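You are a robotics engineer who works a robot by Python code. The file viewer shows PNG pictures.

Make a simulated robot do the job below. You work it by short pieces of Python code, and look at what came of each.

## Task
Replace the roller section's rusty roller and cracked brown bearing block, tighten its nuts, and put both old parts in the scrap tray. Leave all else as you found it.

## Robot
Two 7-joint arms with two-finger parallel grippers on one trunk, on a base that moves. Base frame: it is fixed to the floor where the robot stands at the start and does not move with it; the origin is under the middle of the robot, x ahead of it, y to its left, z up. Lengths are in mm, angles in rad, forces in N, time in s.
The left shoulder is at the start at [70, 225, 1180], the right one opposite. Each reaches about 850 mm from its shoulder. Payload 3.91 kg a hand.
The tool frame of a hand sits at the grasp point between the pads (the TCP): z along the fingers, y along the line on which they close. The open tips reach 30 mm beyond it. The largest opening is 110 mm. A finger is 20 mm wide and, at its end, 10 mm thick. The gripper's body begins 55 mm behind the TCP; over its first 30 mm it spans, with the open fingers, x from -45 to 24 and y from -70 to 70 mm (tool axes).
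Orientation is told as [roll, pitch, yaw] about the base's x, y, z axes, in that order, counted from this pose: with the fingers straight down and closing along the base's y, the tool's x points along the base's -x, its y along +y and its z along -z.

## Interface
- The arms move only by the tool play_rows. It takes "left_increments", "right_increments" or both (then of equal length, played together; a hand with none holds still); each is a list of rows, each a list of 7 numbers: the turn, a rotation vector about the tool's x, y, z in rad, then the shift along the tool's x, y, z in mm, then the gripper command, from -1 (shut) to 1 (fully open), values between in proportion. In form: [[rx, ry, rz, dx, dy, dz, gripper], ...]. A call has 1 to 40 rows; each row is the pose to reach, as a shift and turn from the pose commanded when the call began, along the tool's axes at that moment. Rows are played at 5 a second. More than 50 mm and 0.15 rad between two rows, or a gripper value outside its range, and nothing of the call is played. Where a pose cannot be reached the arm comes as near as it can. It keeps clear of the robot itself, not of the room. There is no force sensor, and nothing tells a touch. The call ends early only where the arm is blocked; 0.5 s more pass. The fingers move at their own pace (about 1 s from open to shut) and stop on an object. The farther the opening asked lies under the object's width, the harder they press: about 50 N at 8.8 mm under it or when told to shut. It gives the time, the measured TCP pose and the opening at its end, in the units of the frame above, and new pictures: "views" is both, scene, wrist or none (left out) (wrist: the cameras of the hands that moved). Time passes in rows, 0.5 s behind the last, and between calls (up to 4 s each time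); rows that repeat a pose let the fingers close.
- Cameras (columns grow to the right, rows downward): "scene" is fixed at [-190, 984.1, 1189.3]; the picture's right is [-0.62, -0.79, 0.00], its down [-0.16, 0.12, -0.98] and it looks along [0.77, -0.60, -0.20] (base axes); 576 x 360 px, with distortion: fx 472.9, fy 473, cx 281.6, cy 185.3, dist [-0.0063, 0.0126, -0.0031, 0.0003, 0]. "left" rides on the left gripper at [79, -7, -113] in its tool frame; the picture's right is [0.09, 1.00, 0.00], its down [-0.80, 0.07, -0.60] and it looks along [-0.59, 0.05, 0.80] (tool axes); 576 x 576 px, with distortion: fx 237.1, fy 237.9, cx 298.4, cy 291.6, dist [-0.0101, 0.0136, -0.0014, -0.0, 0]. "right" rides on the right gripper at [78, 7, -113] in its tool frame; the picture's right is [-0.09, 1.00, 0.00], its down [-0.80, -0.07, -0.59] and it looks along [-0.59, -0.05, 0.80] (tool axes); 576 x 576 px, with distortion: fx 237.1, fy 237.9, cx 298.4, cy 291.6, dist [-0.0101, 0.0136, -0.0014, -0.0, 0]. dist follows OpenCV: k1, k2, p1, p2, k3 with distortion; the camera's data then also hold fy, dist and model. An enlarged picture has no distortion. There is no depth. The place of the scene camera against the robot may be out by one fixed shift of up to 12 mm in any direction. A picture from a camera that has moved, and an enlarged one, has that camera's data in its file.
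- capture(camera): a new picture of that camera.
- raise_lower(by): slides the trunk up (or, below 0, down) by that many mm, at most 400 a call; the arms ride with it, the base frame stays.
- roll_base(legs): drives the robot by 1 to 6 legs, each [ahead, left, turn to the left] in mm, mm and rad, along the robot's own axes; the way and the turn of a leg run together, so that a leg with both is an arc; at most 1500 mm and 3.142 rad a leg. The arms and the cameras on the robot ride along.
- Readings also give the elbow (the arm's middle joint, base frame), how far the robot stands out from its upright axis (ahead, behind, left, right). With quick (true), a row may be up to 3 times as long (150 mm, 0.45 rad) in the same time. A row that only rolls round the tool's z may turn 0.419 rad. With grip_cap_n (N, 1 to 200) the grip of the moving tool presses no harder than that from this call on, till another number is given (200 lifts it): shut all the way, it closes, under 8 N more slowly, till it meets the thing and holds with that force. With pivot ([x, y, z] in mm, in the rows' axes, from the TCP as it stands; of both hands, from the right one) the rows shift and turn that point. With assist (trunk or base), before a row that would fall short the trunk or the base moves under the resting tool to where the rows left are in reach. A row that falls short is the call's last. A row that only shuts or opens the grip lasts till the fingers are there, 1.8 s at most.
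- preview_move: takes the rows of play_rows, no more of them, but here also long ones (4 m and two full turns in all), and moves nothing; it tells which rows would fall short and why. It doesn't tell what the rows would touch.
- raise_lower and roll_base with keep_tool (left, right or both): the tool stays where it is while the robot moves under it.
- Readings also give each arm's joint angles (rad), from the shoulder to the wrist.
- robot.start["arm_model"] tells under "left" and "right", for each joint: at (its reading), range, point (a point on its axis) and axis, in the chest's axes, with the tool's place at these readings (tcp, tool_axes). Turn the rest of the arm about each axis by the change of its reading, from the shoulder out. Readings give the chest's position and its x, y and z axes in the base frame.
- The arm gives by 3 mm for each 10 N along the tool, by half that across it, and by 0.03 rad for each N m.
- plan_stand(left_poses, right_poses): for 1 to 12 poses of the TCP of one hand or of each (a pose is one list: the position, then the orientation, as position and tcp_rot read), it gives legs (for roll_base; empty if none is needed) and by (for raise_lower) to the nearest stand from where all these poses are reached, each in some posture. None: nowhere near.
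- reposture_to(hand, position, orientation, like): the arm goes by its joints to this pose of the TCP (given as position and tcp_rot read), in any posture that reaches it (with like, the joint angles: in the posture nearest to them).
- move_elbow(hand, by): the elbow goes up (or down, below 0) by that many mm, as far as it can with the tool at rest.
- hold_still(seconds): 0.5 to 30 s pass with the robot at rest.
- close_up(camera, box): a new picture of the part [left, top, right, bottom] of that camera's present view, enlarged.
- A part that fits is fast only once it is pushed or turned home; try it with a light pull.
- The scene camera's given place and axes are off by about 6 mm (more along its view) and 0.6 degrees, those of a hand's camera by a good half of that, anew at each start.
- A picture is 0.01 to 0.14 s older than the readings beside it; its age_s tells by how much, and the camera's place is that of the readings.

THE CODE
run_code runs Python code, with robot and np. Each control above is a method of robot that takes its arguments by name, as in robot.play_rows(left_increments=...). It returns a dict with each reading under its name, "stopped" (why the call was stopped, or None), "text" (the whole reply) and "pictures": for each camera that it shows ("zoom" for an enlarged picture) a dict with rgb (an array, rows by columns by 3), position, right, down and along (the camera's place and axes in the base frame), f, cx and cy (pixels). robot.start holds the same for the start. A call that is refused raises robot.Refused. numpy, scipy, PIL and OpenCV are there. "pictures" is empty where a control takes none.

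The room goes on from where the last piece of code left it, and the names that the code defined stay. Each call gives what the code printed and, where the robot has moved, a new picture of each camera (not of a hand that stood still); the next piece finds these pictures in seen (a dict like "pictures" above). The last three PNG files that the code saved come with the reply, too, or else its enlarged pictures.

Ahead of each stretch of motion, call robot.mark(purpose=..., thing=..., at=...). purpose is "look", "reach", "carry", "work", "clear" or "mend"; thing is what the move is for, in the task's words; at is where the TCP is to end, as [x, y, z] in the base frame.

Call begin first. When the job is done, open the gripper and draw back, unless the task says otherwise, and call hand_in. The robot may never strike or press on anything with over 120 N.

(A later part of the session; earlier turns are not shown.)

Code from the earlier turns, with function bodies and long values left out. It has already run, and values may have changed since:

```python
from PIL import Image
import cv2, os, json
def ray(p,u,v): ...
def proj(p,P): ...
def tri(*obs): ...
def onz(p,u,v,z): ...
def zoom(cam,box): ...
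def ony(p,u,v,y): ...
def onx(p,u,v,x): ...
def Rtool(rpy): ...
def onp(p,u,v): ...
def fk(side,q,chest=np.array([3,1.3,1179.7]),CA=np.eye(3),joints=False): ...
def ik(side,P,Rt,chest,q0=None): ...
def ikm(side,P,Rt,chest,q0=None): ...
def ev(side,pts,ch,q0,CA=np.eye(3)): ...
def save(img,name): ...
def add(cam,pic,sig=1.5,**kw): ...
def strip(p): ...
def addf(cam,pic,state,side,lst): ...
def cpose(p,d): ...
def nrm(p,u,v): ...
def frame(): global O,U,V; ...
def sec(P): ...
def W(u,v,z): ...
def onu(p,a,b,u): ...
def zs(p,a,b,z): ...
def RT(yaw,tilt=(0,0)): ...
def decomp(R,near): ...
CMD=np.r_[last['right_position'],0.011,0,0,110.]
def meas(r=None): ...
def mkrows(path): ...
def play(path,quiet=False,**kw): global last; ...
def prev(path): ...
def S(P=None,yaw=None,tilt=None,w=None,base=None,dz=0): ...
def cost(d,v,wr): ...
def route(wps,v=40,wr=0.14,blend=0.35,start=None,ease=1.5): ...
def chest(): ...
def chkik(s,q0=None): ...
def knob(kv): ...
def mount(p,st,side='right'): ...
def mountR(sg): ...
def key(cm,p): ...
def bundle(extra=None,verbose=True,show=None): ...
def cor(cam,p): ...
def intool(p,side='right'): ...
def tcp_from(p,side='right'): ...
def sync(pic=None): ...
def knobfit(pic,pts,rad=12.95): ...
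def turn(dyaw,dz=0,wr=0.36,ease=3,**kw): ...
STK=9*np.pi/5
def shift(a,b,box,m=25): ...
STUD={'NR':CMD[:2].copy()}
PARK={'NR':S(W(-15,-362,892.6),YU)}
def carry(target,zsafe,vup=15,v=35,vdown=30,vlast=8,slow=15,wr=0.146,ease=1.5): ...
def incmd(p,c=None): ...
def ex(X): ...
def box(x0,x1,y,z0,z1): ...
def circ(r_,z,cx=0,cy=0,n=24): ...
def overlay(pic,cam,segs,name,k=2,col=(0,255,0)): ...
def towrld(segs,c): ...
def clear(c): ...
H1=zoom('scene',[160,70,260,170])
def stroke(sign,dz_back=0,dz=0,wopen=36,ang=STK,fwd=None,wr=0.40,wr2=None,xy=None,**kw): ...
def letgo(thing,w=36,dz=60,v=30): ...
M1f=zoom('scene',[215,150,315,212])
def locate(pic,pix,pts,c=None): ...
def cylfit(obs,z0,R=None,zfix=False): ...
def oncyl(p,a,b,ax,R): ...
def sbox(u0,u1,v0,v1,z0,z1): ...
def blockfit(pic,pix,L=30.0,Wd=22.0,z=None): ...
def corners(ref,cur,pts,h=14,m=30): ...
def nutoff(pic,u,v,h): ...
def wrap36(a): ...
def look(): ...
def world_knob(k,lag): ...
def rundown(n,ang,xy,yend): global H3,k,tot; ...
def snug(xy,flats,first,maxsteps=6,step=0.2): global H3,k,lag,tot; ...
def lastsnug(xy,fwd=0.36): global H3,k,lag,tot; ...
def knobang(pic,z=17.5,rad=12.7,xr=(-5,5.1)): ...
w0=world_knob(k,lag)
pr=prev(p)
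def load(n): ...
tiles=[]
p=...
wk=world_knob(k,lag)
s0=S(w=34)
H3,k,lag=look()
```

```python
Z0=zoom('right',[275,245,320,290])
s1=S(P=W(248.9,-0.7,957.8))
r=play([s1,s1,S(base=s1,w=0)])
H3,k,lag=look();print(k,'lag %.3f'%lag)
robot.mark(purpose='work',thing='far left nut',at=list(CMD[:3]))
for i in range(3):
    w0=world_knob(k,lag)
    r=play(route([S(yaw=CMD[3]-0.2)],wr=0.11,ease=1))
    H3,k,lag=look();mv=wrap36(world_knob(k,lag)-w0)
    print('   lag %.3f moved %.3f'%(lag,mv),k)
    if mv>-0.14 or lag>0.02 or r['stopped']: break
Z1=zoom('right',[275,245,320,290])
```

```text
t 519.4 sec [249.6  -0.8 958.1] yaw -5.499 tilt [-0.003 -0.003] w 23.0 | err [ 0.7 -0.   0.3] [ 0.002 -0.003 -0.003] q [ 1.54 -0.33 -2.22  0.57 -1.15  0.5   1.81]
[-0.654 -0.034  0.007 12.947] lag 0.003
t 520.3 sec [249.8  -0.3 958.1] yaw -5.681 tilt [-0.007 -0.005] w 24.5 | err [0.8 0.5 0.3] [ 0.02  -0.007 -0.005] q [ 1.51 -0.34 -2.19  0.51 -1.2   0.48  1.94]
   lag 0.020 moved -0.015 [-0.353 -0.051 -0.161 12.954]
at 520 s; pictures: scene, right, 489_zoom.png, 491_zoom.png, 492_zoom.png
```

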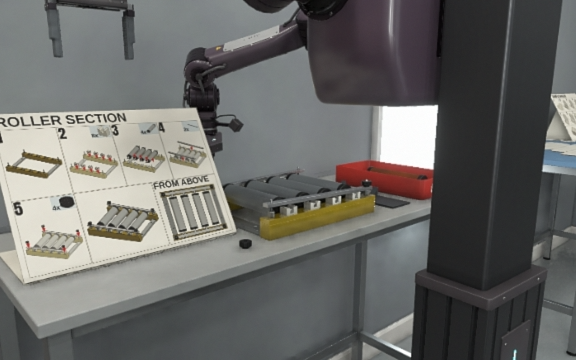

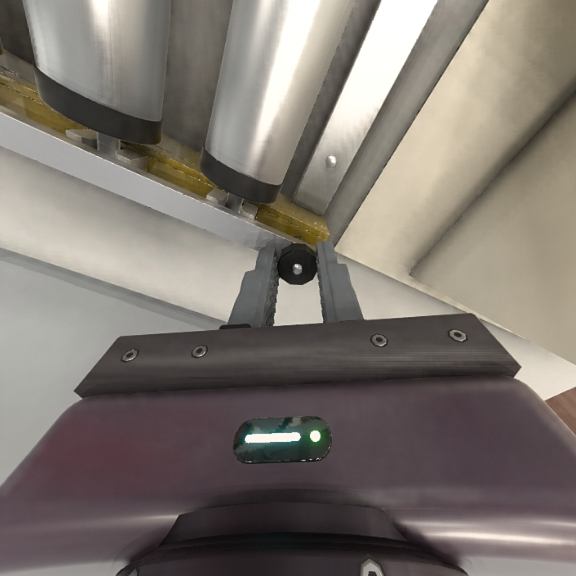

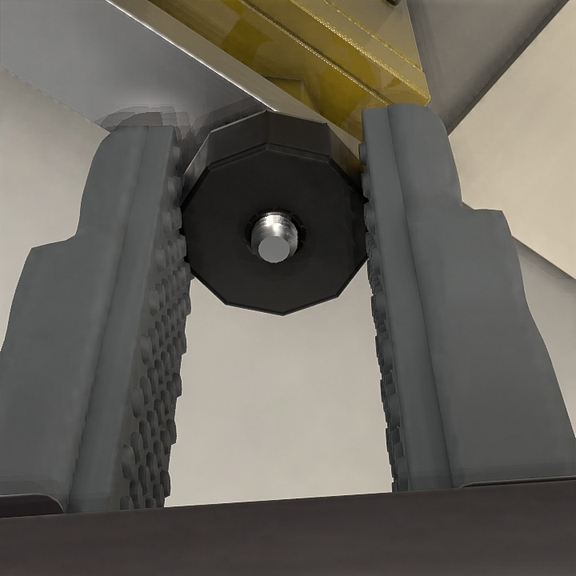

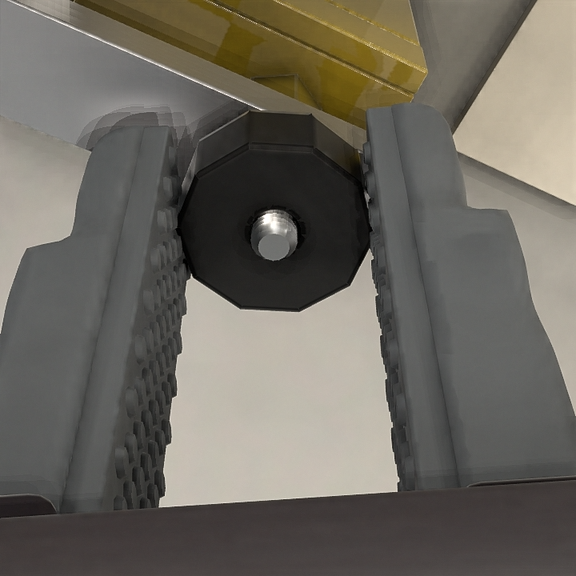

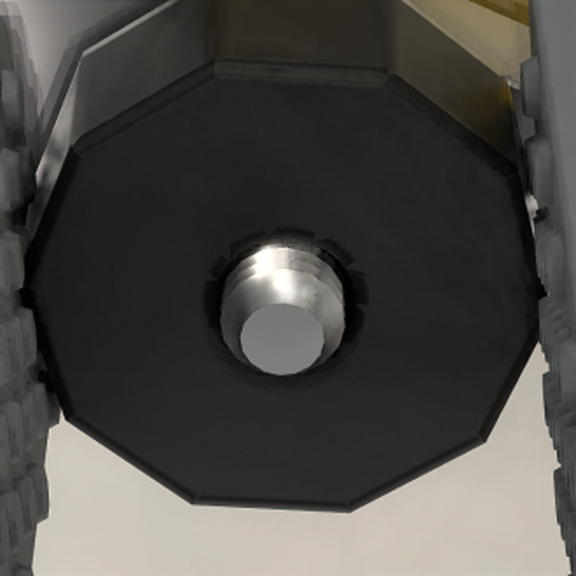

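```python
robot.mark(purpose='clear',thing='far left nut',at=list(W(243,-45,985)))
s0=S(w=36);u1=S(base=s0);u1[2]=979
u2=S(W(243,-45,985),w=36,yaw=CMD[3]+0.15)
p=[s0]+route([u1,u2],start=s0,v=[12,24],ease=1)
print(min(min(clear(s)[k_] for k_ in ('body','back','flange','cam')) for s in p))
r=play(p,quiet=True)
NP=S(base=PARK['FR'],w=37,yaw=PARK['FR'][3]+0.07)
robot.mark(purpose='reach',thing='far right nut',at=list(NP[:3]))
b_=S(base=NP,yaw=NP[3]-0.3);b_[2]=990
r=play(route([b_,S(base=NP,dz=28)],v=[36,24],wr=0.146))
G1=zoom('right',[240,200,360,320]);kk=knobang(G1,z=45.3);print(kk)
bd=zoom('scene',[160,70,260,170]);print('board shift',shift(H1,bd,(60,150,230,330)))
```

```text
8.407445655619004
t 530.0 sec [ 219.5 -363.4  920.8] yaw -1.335 tilt [-0.001 -0.   ] w 36.4 | err [-0.6  0.6  0. ] [ 0.001 -0.001 -0.   ] q [ 1.65  0.57 -2.32  1.15 -0.92  0.33 -2.7 ]
[-0.82   0.852  0.038 12.893]
board shift (0.0, -0.0, 1.0)
at 530 s; pictures: scene, right, 496_zoom.png, 497_zoom.png
```

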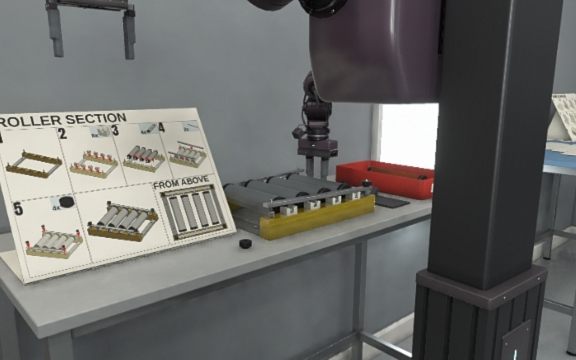

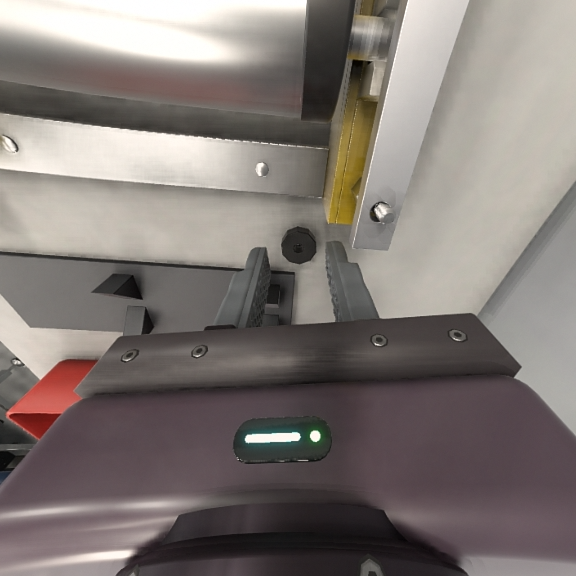

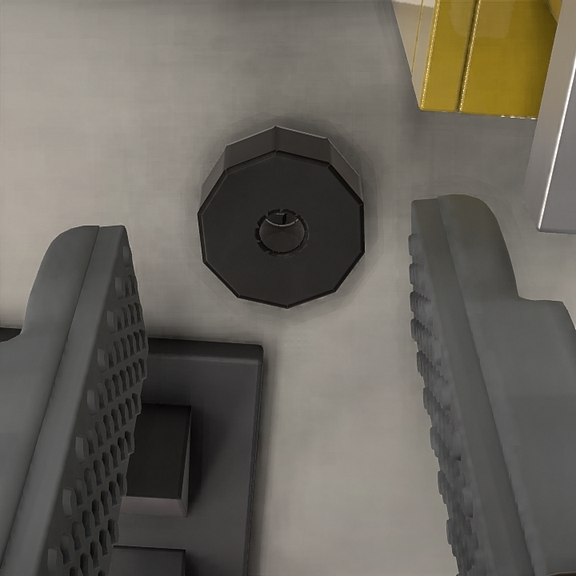

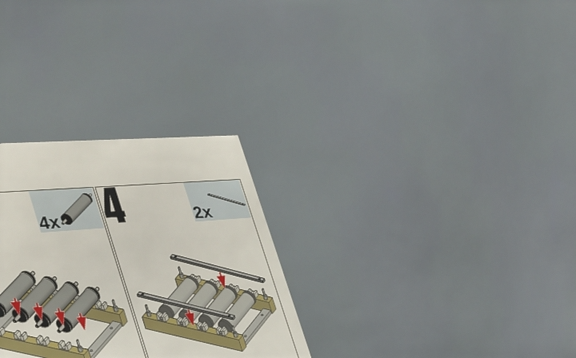

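```python
off=nutoff(G1,281,231,920.8-875.6);print(off)
g=S(base=NP,P=np.r_[CMD[:2]+off[:2],892.4],yaw=CMD[3]-0.04)
r=play(route([S(base=g,dz=12),g],v=[14,8])+[S(base=g,w=0)])
H0=zoom('right',[240,220,360,340]);k=knobang(H0);print(k)
robot.mark(purpose='carry',thing='far right nut',at=list(np.r_[STUD['FR'],962]))
up=S();up[2]=990
ov=S(np.r_[STUD['FR'],990],-1.28)
r=play(route([S(dz=15),up,ov,S(base=ov,dz=-10)],v=[15,30,20,8],wr=0.146))
H2=zoom('right',[240,190,360,310]);H4=zoom('scene',[280,150,320,185])
```

```text
[ 0.942 -0.358  0.   ]
t 531.9 sec [ 220.2 -364.   892.7] yaw -1.374 tilt [-0.003  0.004] w 23.2 | err [-0.7  0.4  0.3] [ 0.002 -0.003  0.004] q [ 1.57  0.53 -2.32  1.06 -0.89  0.34 -2.68]
[ 0.696 -0.058 -0.096 12.884]
t 534.2 sec [ 250.4 -313.2  980.8] yaw -1.281 tilt [-0.004  0.002] w 23.2 | err [0.9 2.1 0.8] [-0.001 -0.004  0.002] q [ 1.74  0.46 -2.29  1.12 -1.04  0.4  -2.7 ]
at 534 s; pictures: scene, right, 500_zoom.png, 502_zoom.png, 503_zoom.png
```

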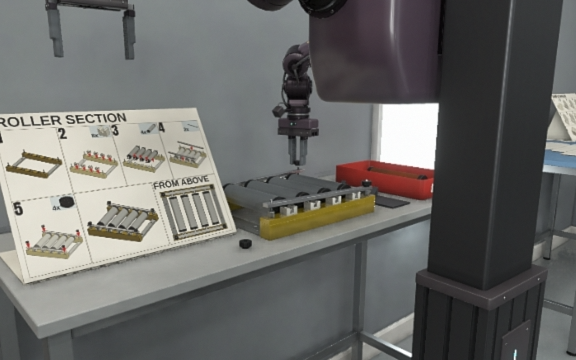

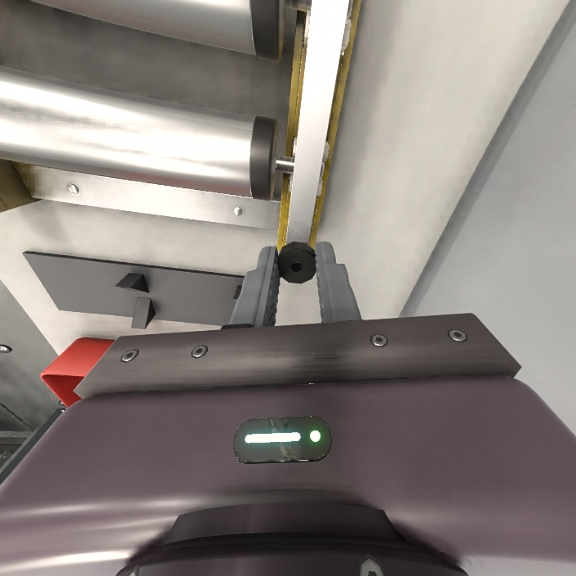

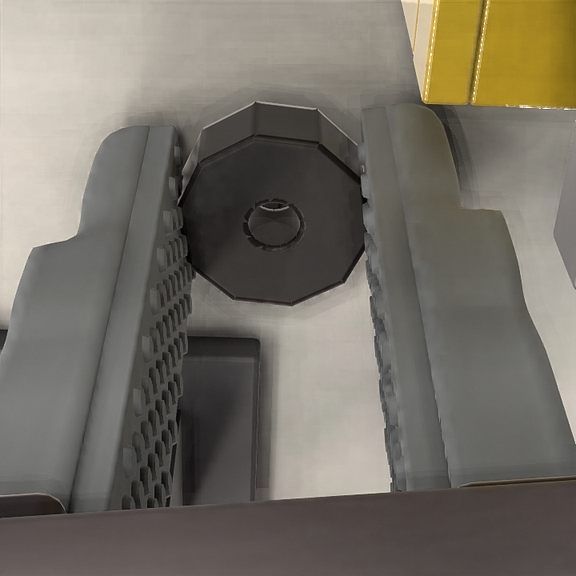

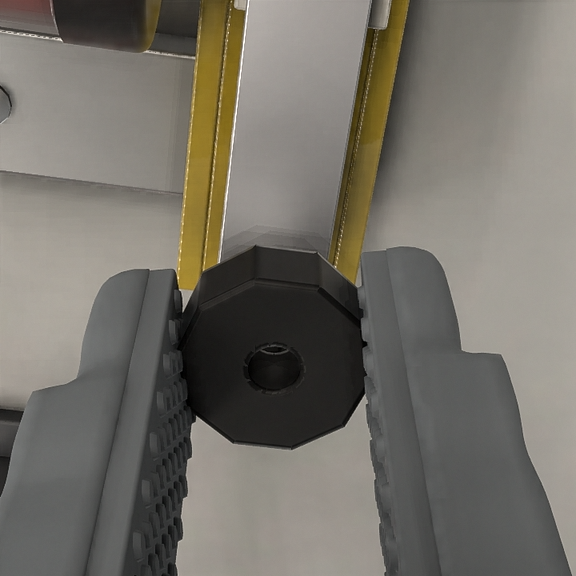

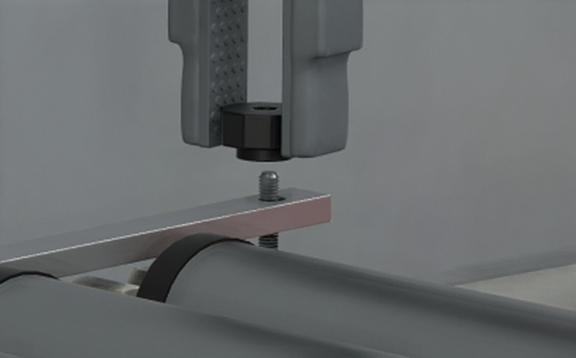

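```python
a=zoom('scene',[250,150,385,235]);b=zoom('scene',[255,183,305,225]);c=zoom('scene',[335,165,385,205])
```

```text
at 534 s; pictures: 505_zoom.png, 506_zoom.png, 507_zoom.png
```

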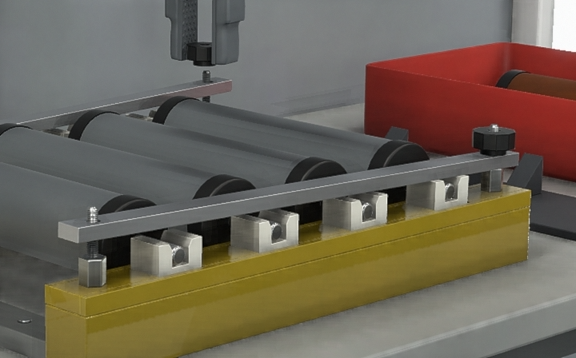

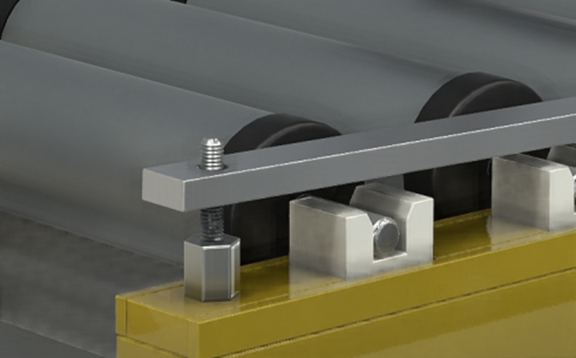

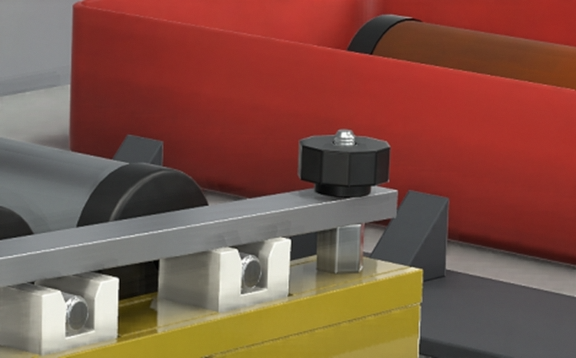

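```python
su=sec(np.r_[STUD['FR'],0]);q=incmd(H2)
for z in (980,981,982):
    d=np.array([su[0]-15.4,su[1]-17.6])-zs(q,178,289,904.3+CMD[2]-z)[:2]
    print(z,'hand minus stud',sec(CMD[:3])[:2]+d-su[:2])
print(sec(tcp_from(H2)[0]),su)
robot.mark(purpose='carry',thing='far right nut',at=list(np.r_[STUD['FR'],966]))
t_=S(P=CMD[:3]-1.9*V+0.2*U+[0,0,-1])
r=play([t_,t_])
H2=zoom('right',[240,190,360,310]);H4=zoom('scene',[280,150,320,185])
```

```text
980 hand minus stud [-0.378  2.042]
981 hand minus stud [-0.346  2.553]
982 hand minus stud [-0.314  3.063]
[ 251.769 -313.032  979.494] [ 249.353 -315.19     0.   ]
t 534.7 sec [ 249.9 -315.9  980.5] yaw -1.281 tilt [-0.002  0.   ] w 23.2 | err [0.3 1.2 1.5] [-0.001 -0.002  0.   ] q [ 1.74  0.46 -2.29  1.12 -1.04  0.4  -2.71]
at 535 s; pictures: scene, 509_zoom.png, 510_zoom.png
```

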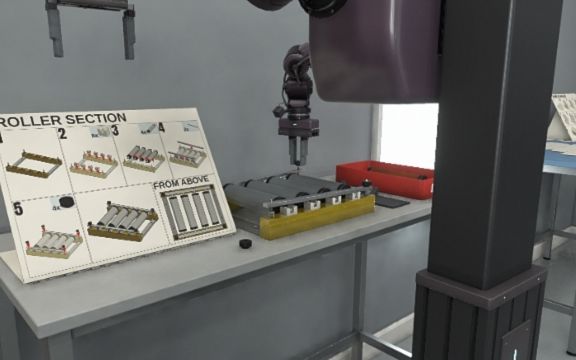

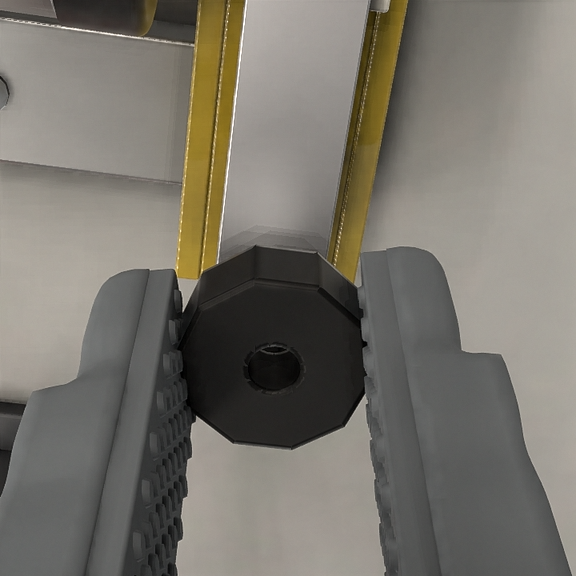

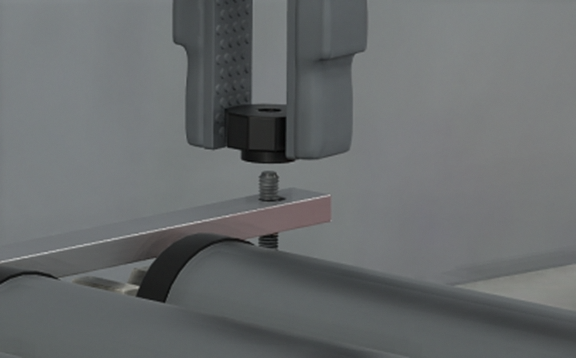

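```python
t_=S();t_[2]=967.8
r=play(route([t_],v=3,ease=1))
H2=zoom('right',[240,220,360,340]);H4=zoom('scene',[280,150,320,185])
```

```text
t 535.9 sec [ 250.4 -316.5  969.8] yaw -1.281 tilt [-0.002  0.   ] w 23.2 | err [0.8 0.7 2. ] [-0.001 -0.002  0.   ] q [ 1.72  0.45 -2.29  1.1  -1.02  0.4  -2.71]
at 536 s; pictures: scene, right, 513_zoom.png, 514_zoom.png
```

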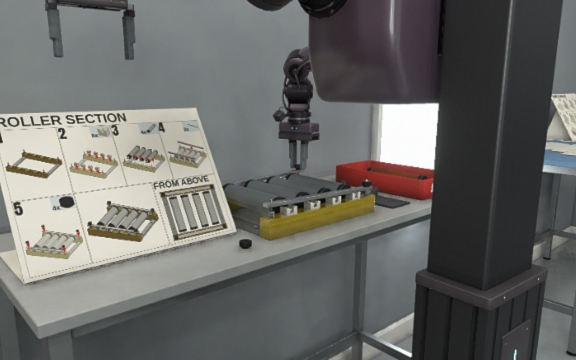

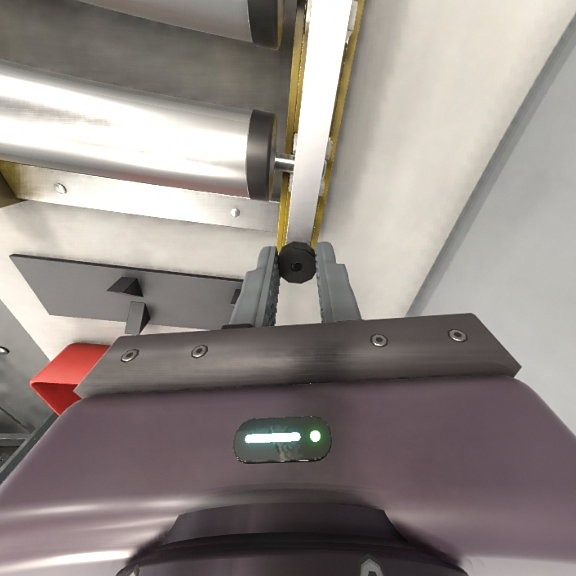

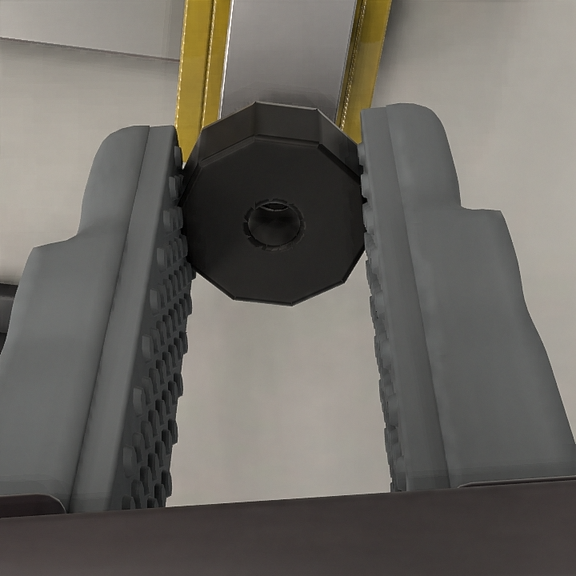

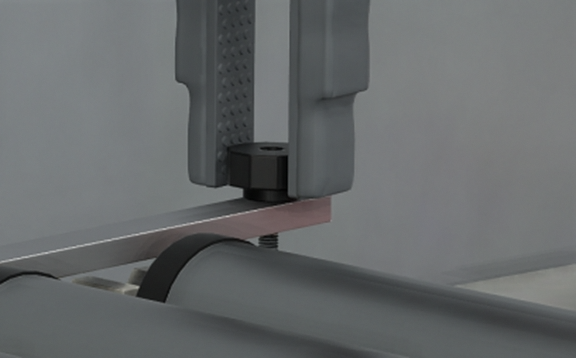

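```python
letgo('far right nut',36,22,v=18)
H4=zoom('scene',[280,150,320,185])
robot.mark(purpose='mend',thing='far left nut',at=list(np.r_[STUD['FL'],957.5]))
yk=-5.52-np.pi/5
n_=S(W(245,-45,990),yk,w=40)
a_=S(W(247,-1.8,981),yk,w=40)
p=route([S(dz=3,yaw=CMD[3]-0.15),n_],v=[10,35],wr=0.146);print(len(p))
r=play(p,quiet=True)
p=route([a_,S(W(248.2,-0.9,970),yk,w=40),S(W(248.2,-0.9,957.6),yk,w=40)],v=[18,12,10])
print(min(min(clear(s)[k_] for k_ in ('body','back','flange','cam')) for s in p))
r=play(p)
H3,k,lag=look();print(k,lag)
```

```text
35
14.9384656007873
t 548.9 sec [248.7  -0.9 959. ] yaw -6.149 tilt [0.003 0.   ] w 40.1 | err [0.5 0.  1.4] [-0.001  0.003  0.   ] q [ 1.49 -0.34 -2.13  0.48 -1.22  0.42  2.36]
[-0.932  1.178  0.247 12.809] -0.0012244654742570305
at 549 s; pictures: scene, right, 517_zoom.png, 520_zoom.png
```

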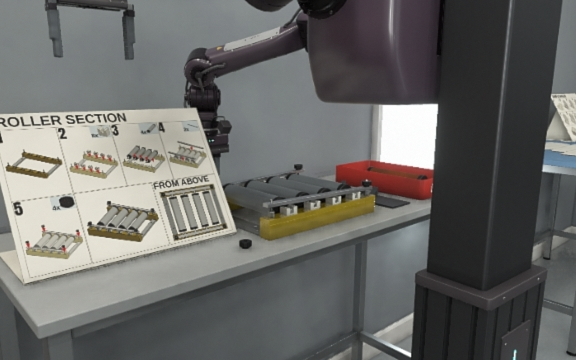

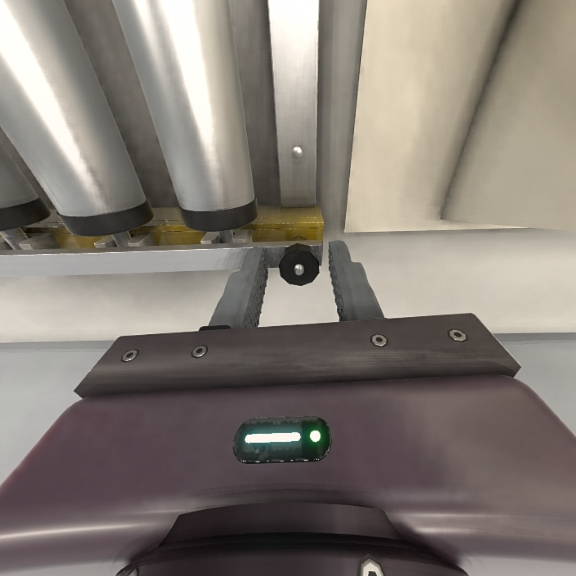

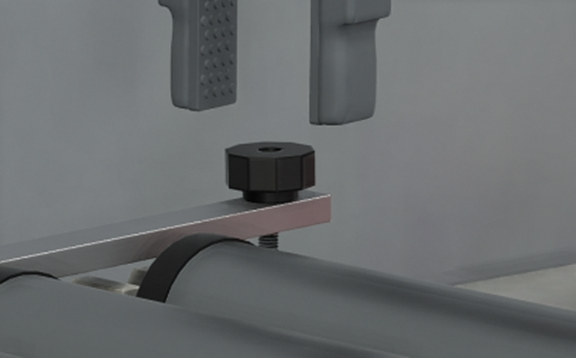

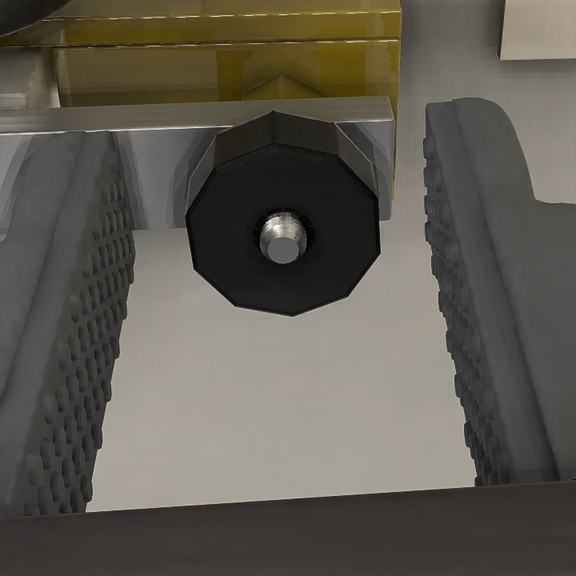

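```python
s1=S(P=CMD[:3]+0.3*U+0.6*V)
r=play([S(base=s1,w=30),S(base=s1,w=0),S(base=s1,w=0),S(base=s1,w=0),S(base=s1,w=0)])
H3,k,lag=look();print(k,lag);w0=world_knob(k,lag)
r=play(route([S(yaw=CMD[3]+0.25)],wr=0.08,ease=1))
H3,k,lag=look();print(k,'lag %.3f moved %.3f'%(lag,wrap36(world_knob(k,lag)-w0-0.12)+0.12))
```

```text
t 550.6 sec [249.3   0.6 959.4] yaw -6.150 tilt [0.003 0.004] w 23.2 | err [0.8 0.9 1.8] [-0.002  0.003  0.004] q [ 1.48 -0.36 -2.16  0.44 -1.23  0.46  2.35]
[-0.032 -0.013 -0.022 13.043] -0.0024601559257959593
t 551.8 sec [247.9  -0.7 958.3] yaw -5.918 tilt [-0.002 -0.007] w 24.5 | err [-0.5 -0.4  0.7] [-0.02  -0.002 -0.007] q [ 1.51 -0.33 -2.18  0.52 -1.19  0.46  2.18]
[-0.911 -0.08   0.207 12.995] lag -0.020 moved 0.003
at 552 s; pictures: scene, right, 523_zoom.png, 525_zoom.png
```

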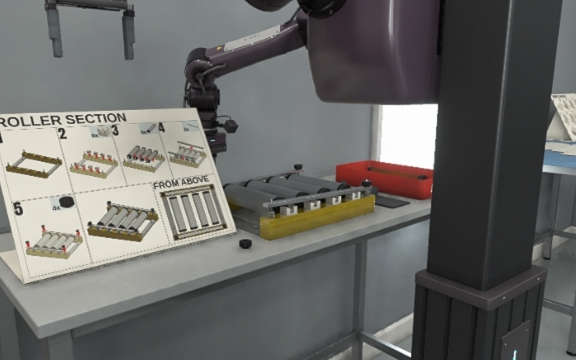

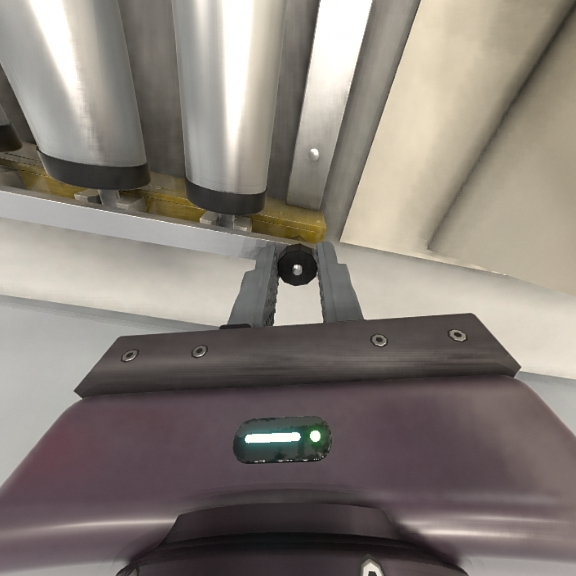

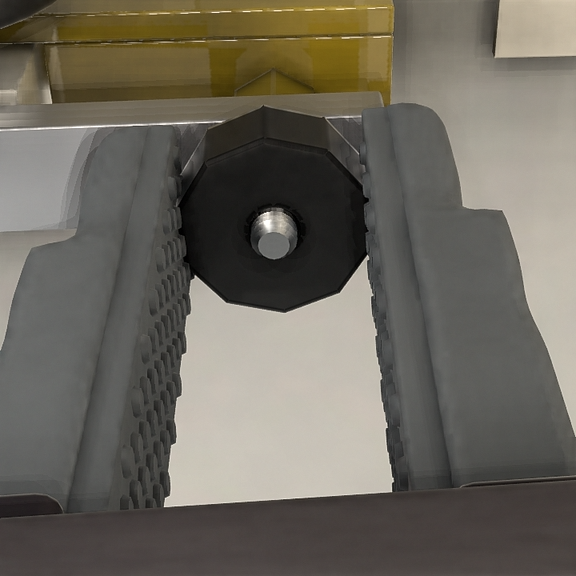

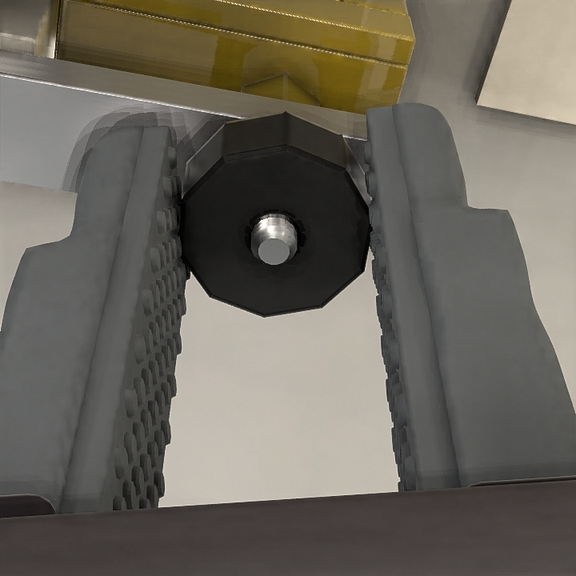

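```python
ref_bar=zoom('scene',[280,150,320,185]);w0=world_knob(k,lag)
y0=CMD[3]
p=[S(yaw=y0+d) for d in (0.3,0.7,1.1,1.5,1.68)]
r=play(p)
H3,k,lag=look();print(k,'lag %.3f moved (mod 0.628) %.3f'%(lag,wrap36(world_knob(k,lag)-w0-0.2)+0.2))
H4=zoom('scene',[280,150,320,185]);print('bar end',shift(ref_bar,H4,(290,185,340,230),m=35))
```

```text
t 553.2 sec [250.4  -1.6 958.1] yaw -4.241 tilt [-0.   -0.01] w 23.2 | err [ 2.  -1.2  0.5] [-0.023 -0.    -0.01 ] q [ 1.58 -0.32 -2.34  0.66 -1.04  0.58  0.68]
[-1.535 -0.148  0.287 12.61 ] lag -0.023 moved (mod 0.628) 0.340
bar end (-0.74, -0.75, 0.97)
at 553 s; pictures: scene, right, 527_zoom.png, 529_zoom.png, 530_zoom.png
```

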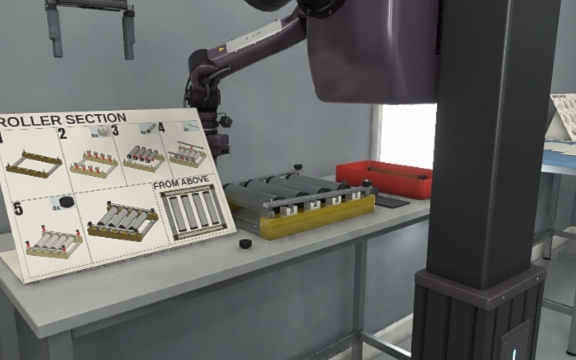

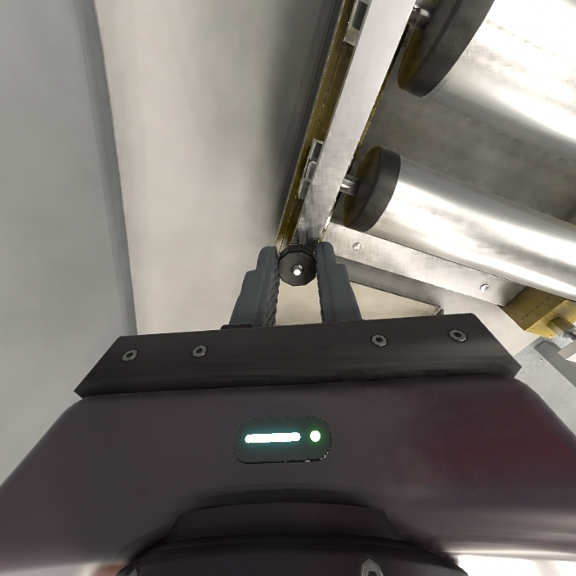

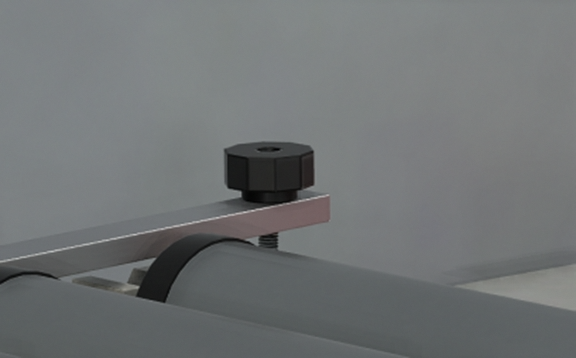

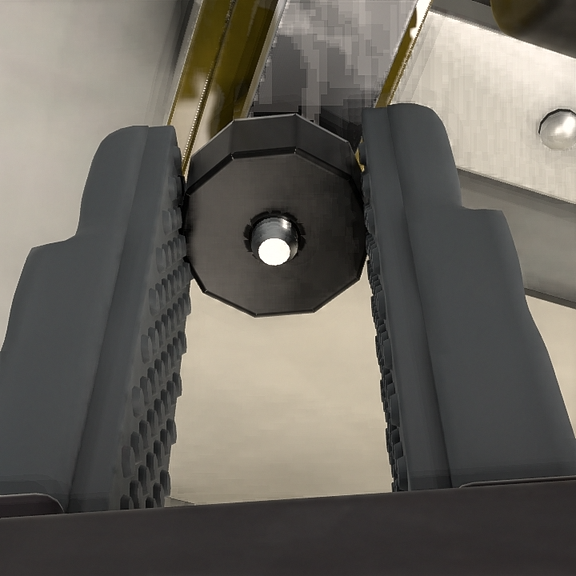

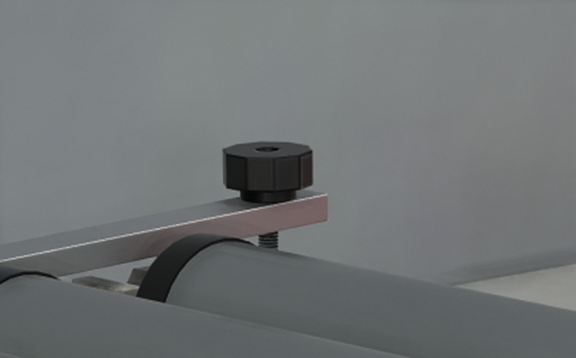

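```python
w0=world_knob(k,lag);y0=CMD[3]
p=[S(yaw=y0+d,dz=0.1*d) for d in (0.3,0.7,1.1,1.5,1.9,2.25,2.39)]
r=play(p)
H3,k,lag=look();print(k,'lag %.3f moved (mod 0.628) %.3f'%(lag,wrap36(world_knob(k,lag)-w0-0.2)+0.2))
H4=zoom('scene',[280,150,320,185]);print('bar end',shift(ref_bar,H4,(290,185,340,230),m=35))
```

```text
t 555.0 sec [251.3   1.  958.6] yaw -1.823 tilt [-0.002 -0.01 ] w 23.2 | err [2.7 1.5 0.8] [ 0.005 -0.002 -0.01 ] q [ 1.6  -0.32 -2.33  0.67 -1.04  0.58 -1.73]
[-0.921  0.     0.272 12.534] lag 0.005 moved (mod 0.628) -0.080
bar end (2.2, 0.16, 0.99)
at 555 s; pictures: scene, right, 533_zoom.png, 534_zoom.png
```

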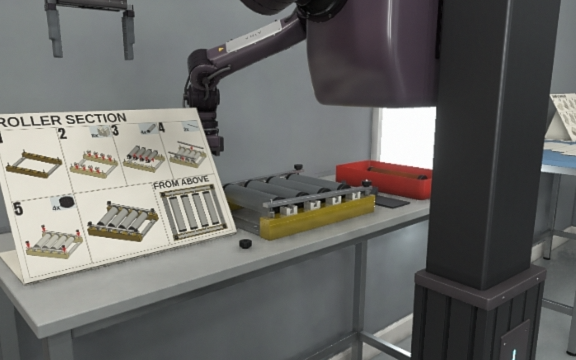

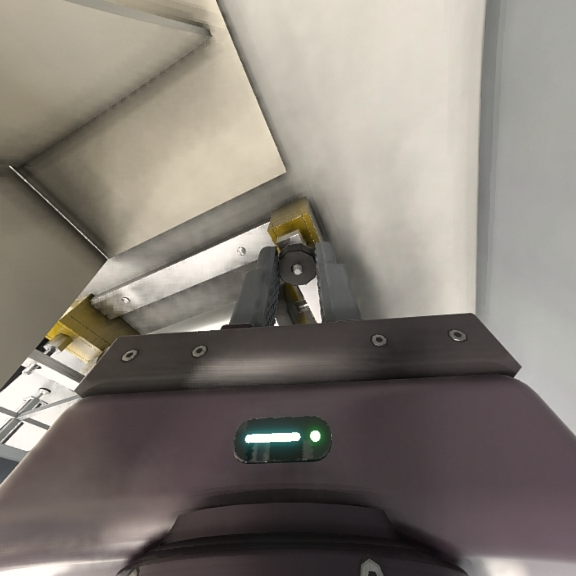

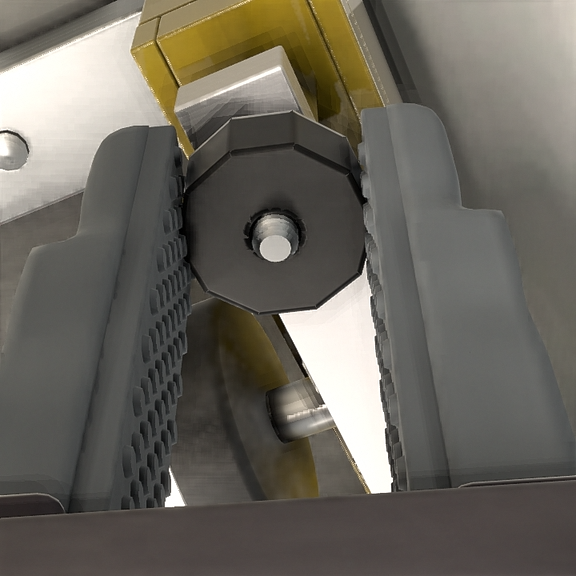

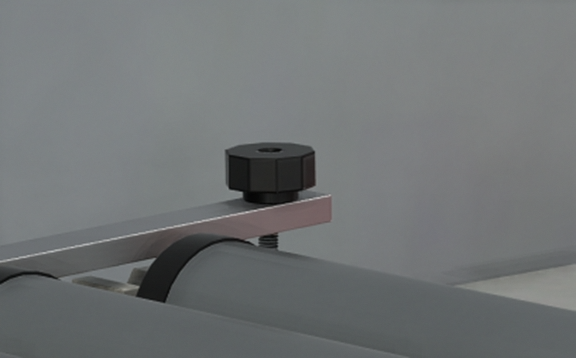

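```python
XY=W(248.8,-0.6,0)[:2]
r=stroke(+1,dz_back=957.6-CMD[2],dz=0.4,ang=6*np.pi/5+0.28,fwd=2.6,xy=XY)
H3,k,lag=look();print(k,'lag %.3f'%lag)
H4=zoom('scene',[280,150,320,185]);print('bar end',shift(ref_bar,H4,(290,185,340,230),m=45))
H5=zoom('scene',[215,150,315,212])
```

```text
t 561.6 sec [250.9   1.6 956.9] yaw -3.271 tilt [ 0.    -0.004] w 22.8 | err [ 2.   2.3 -1.1] [ 0.007  0.    -0.004] q [ 1.6  -0.32 -2.37  0.68 -1.01  0.61 -0.26]
[-1.585 -0.195  0.056 12.712] lag 0.006
bar end (-0.35, 14.73, 0.97)
at 562 s; pictures: scene, right, 537_zoom.png, 538_zoom.png, 539_zoom.png
```

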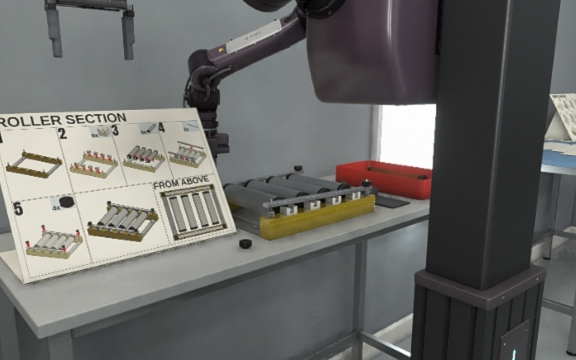

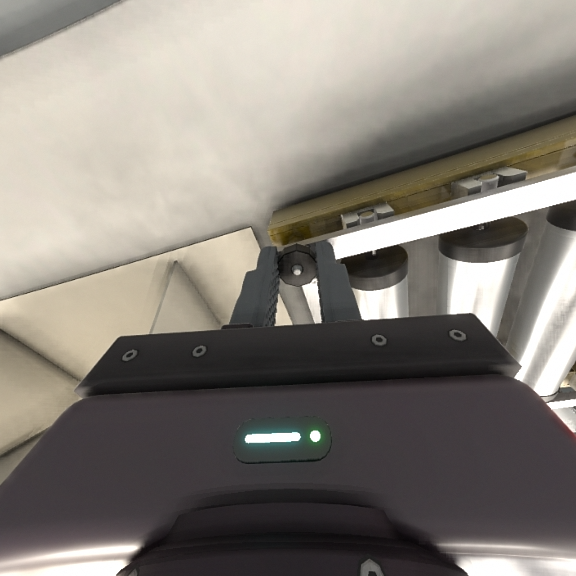

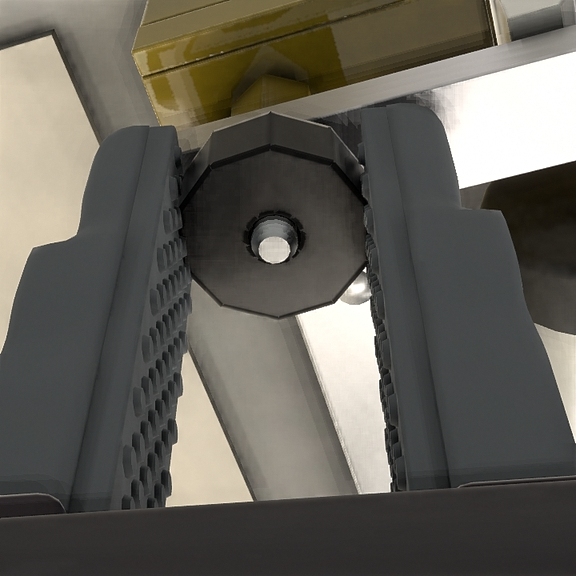

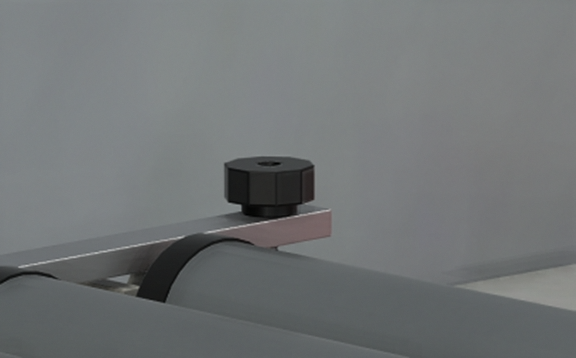

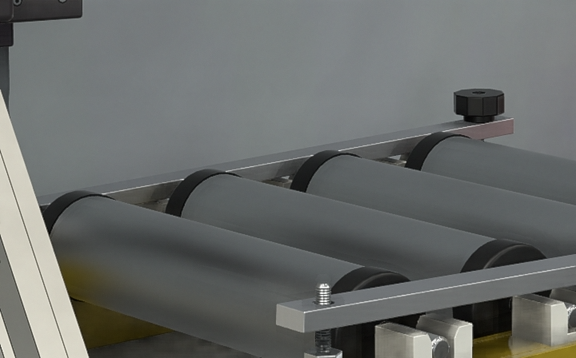

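```python
r=stroke(+1,dz_back=958.2-CMD[2],dz=0.45,ang=4*np.pi/5+0.06,fwd=2.85,xy=W(248.8,-0.8,0)[:2])
H3,k,lag=look();print(k,'lag %.3f'%lag);wkFL=world_knob(k,lag)
H4=zoom('scene',[280,150,320,185]);print('bar end',shift(ref_bar,H4,(300,192,340,228),m=45))
H5=zoom('scene',[215,150,315,212]);print('vs seated',shift(M1f,H5,(490,124,520,146)))
```

```text
t 567.4 sec [251.4   1.9 957. ] yaw -2.993 tilt [ 0.   -0.01] w 24.2 | err [ 2.4  2.9 -1.7] [ 0.008  0.    -0.01 ] q [ 1.61 -0.31 -2.35  0.7  -1.01  0.6  -0.53]
[-2.552 -0.166  0.004 12.817] lag 0.007
bar end (2.38, 27.22, 0.9)
vs seated (4.14, -3.01, 0.74)
at 567 s; pictures: scene, right, 542_zoom.png, 543_zoom.png, 544_zoom.png
```

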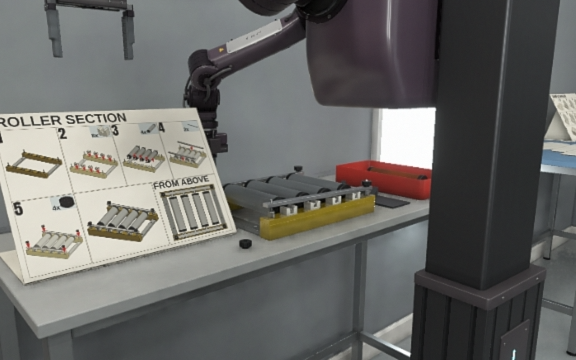

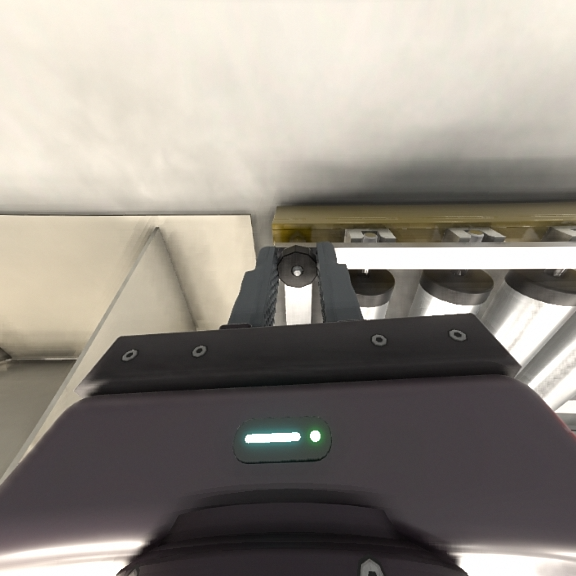

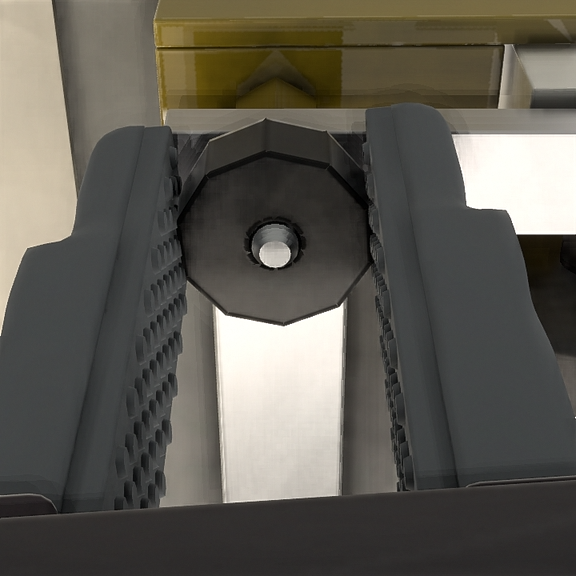

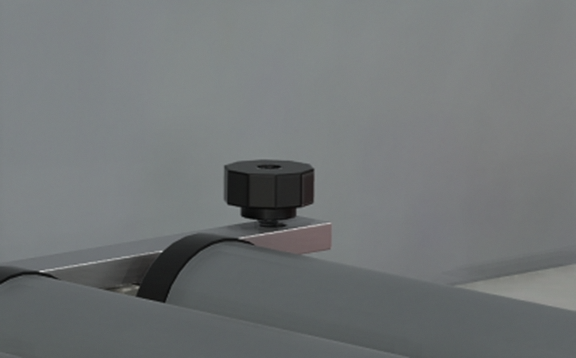

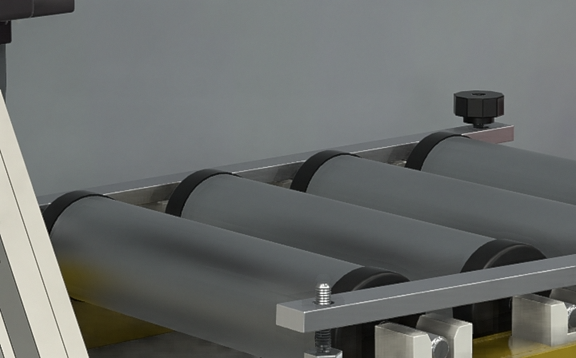

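```python
def leaveFL(dyaw=0.1):
    robot.mark(purpose='clear',thing='far left nut',at=list(W(243,-45,987)))
    s0=S(w=36);u1=S(base=s0,P=W(248,-1.5,979))
    u2=S(W(243,-45,987),w=36,yaw=CMD[3]+dyaw)
    p=[s0]+route([u1,u2],start=s0,v=[12,24],ease=1)
    cl=min(min(clear(s)[k_] for k_ in ('body','back','flange','cam')) for s in p);print('clearance',round(cl,1));assert cl>6
    return play(p,quiet=True)
leaveFL()
robot.mark(purpose='reach',thing='far right nut',at=list(np.r_[STUD['FR'],962]))
b_=S(np.r_[STUD['FR'],992],-1.2,w=38)
r=play(route([b_,S(base=b_,dz=-6)],v=[32,10],wr=0.146))
G1=zoom('right',[240,200,360,320])
```

```text
clearance 14.6
t 574.4 sec [ 249.6 -314.   988.5] yaw -1.200 tilt [0. 0.] w 37.2 | err [0.2 1.2 2.5] [0. 0. 0.] q [ 1.79  0.44 -2.36  1.14 -1.    0.45 -2.74]
at 574 s; pictures: scene, right, 548_zoom.png
```

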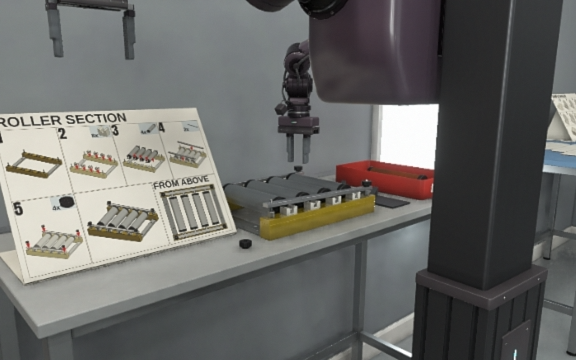

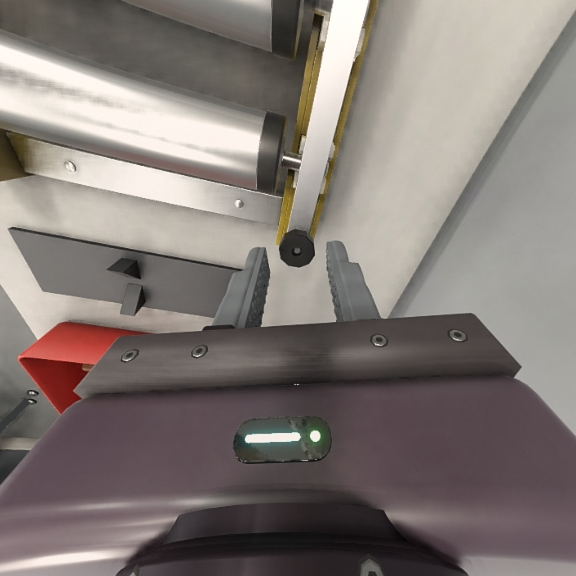

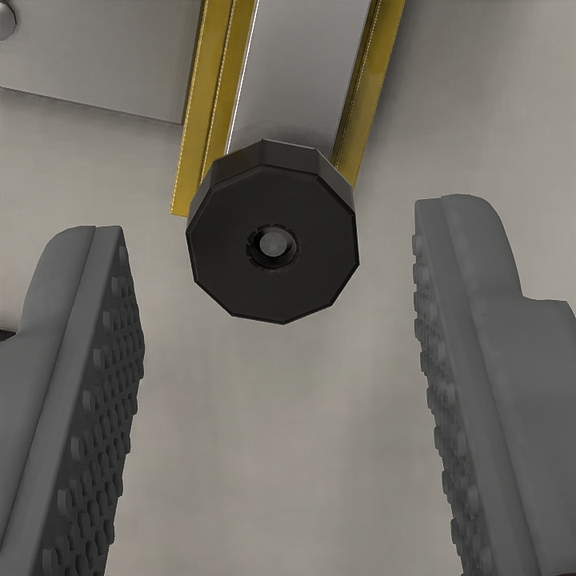

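```python
off=nutoff(G1,272,246,988-944.5);print(off)
XYr=CMD[:2]+0.6*off[:2];print(sec(np.r_[XYr,0]))
g=S(np.r_[XYr,961.6],CMD[3]+0.02)
r=play(route([S(base=g,dz=12),g],v=[12,9])+[S(base=g,w=0)])
H3,k,lag=look();print(k)
robot.mark(purpose='work',thing='far right nut',at=list(np.r_[XYr,958]))
y0=CMD[3];yendR=y0-STK
r=play(route([S(yaw=y0-0.3,dz=-2),S(yaw=yendR,dz=-2.4)],v=2,wr=0.36,ease=3));tot=STK
H3,k,lag=look();print(k)
H4=zoom('scene',[280,150,320,185])
```

```text
[ 0.142 -2.129  0.   ]
[ 249.355 -316.47     0.   ]
t 576.5 sec [ 250.8 -315.3  962.4] yaw -1.182 tilt [-0.002  0.005] w 22.8 | err [1.3 1.3 0.8] [-0.002 -0.002  0.005] q [ 1.74  0.42 -2.37  1.1  -0.96  0.44 -2.76]
[-1.123 -0.209 -0.047 12.763]
t 580.7 sec [ 250.5 -316.4  960.4] yaw -6.842 tilt [-0.002  0.   ] w 23.3 | err [1.1 0.2 1.2] [-0.007 -0.002  0.   ] q [ 1.46  0.52 -1.75  0.96 -1.32  0.05  2.59]
[-1.029 -0.158 -0.058 12.786]
at 581 s; pictures: scene, right, 551_zoom.png, 553_zoom.png, 554_zoom.png
```

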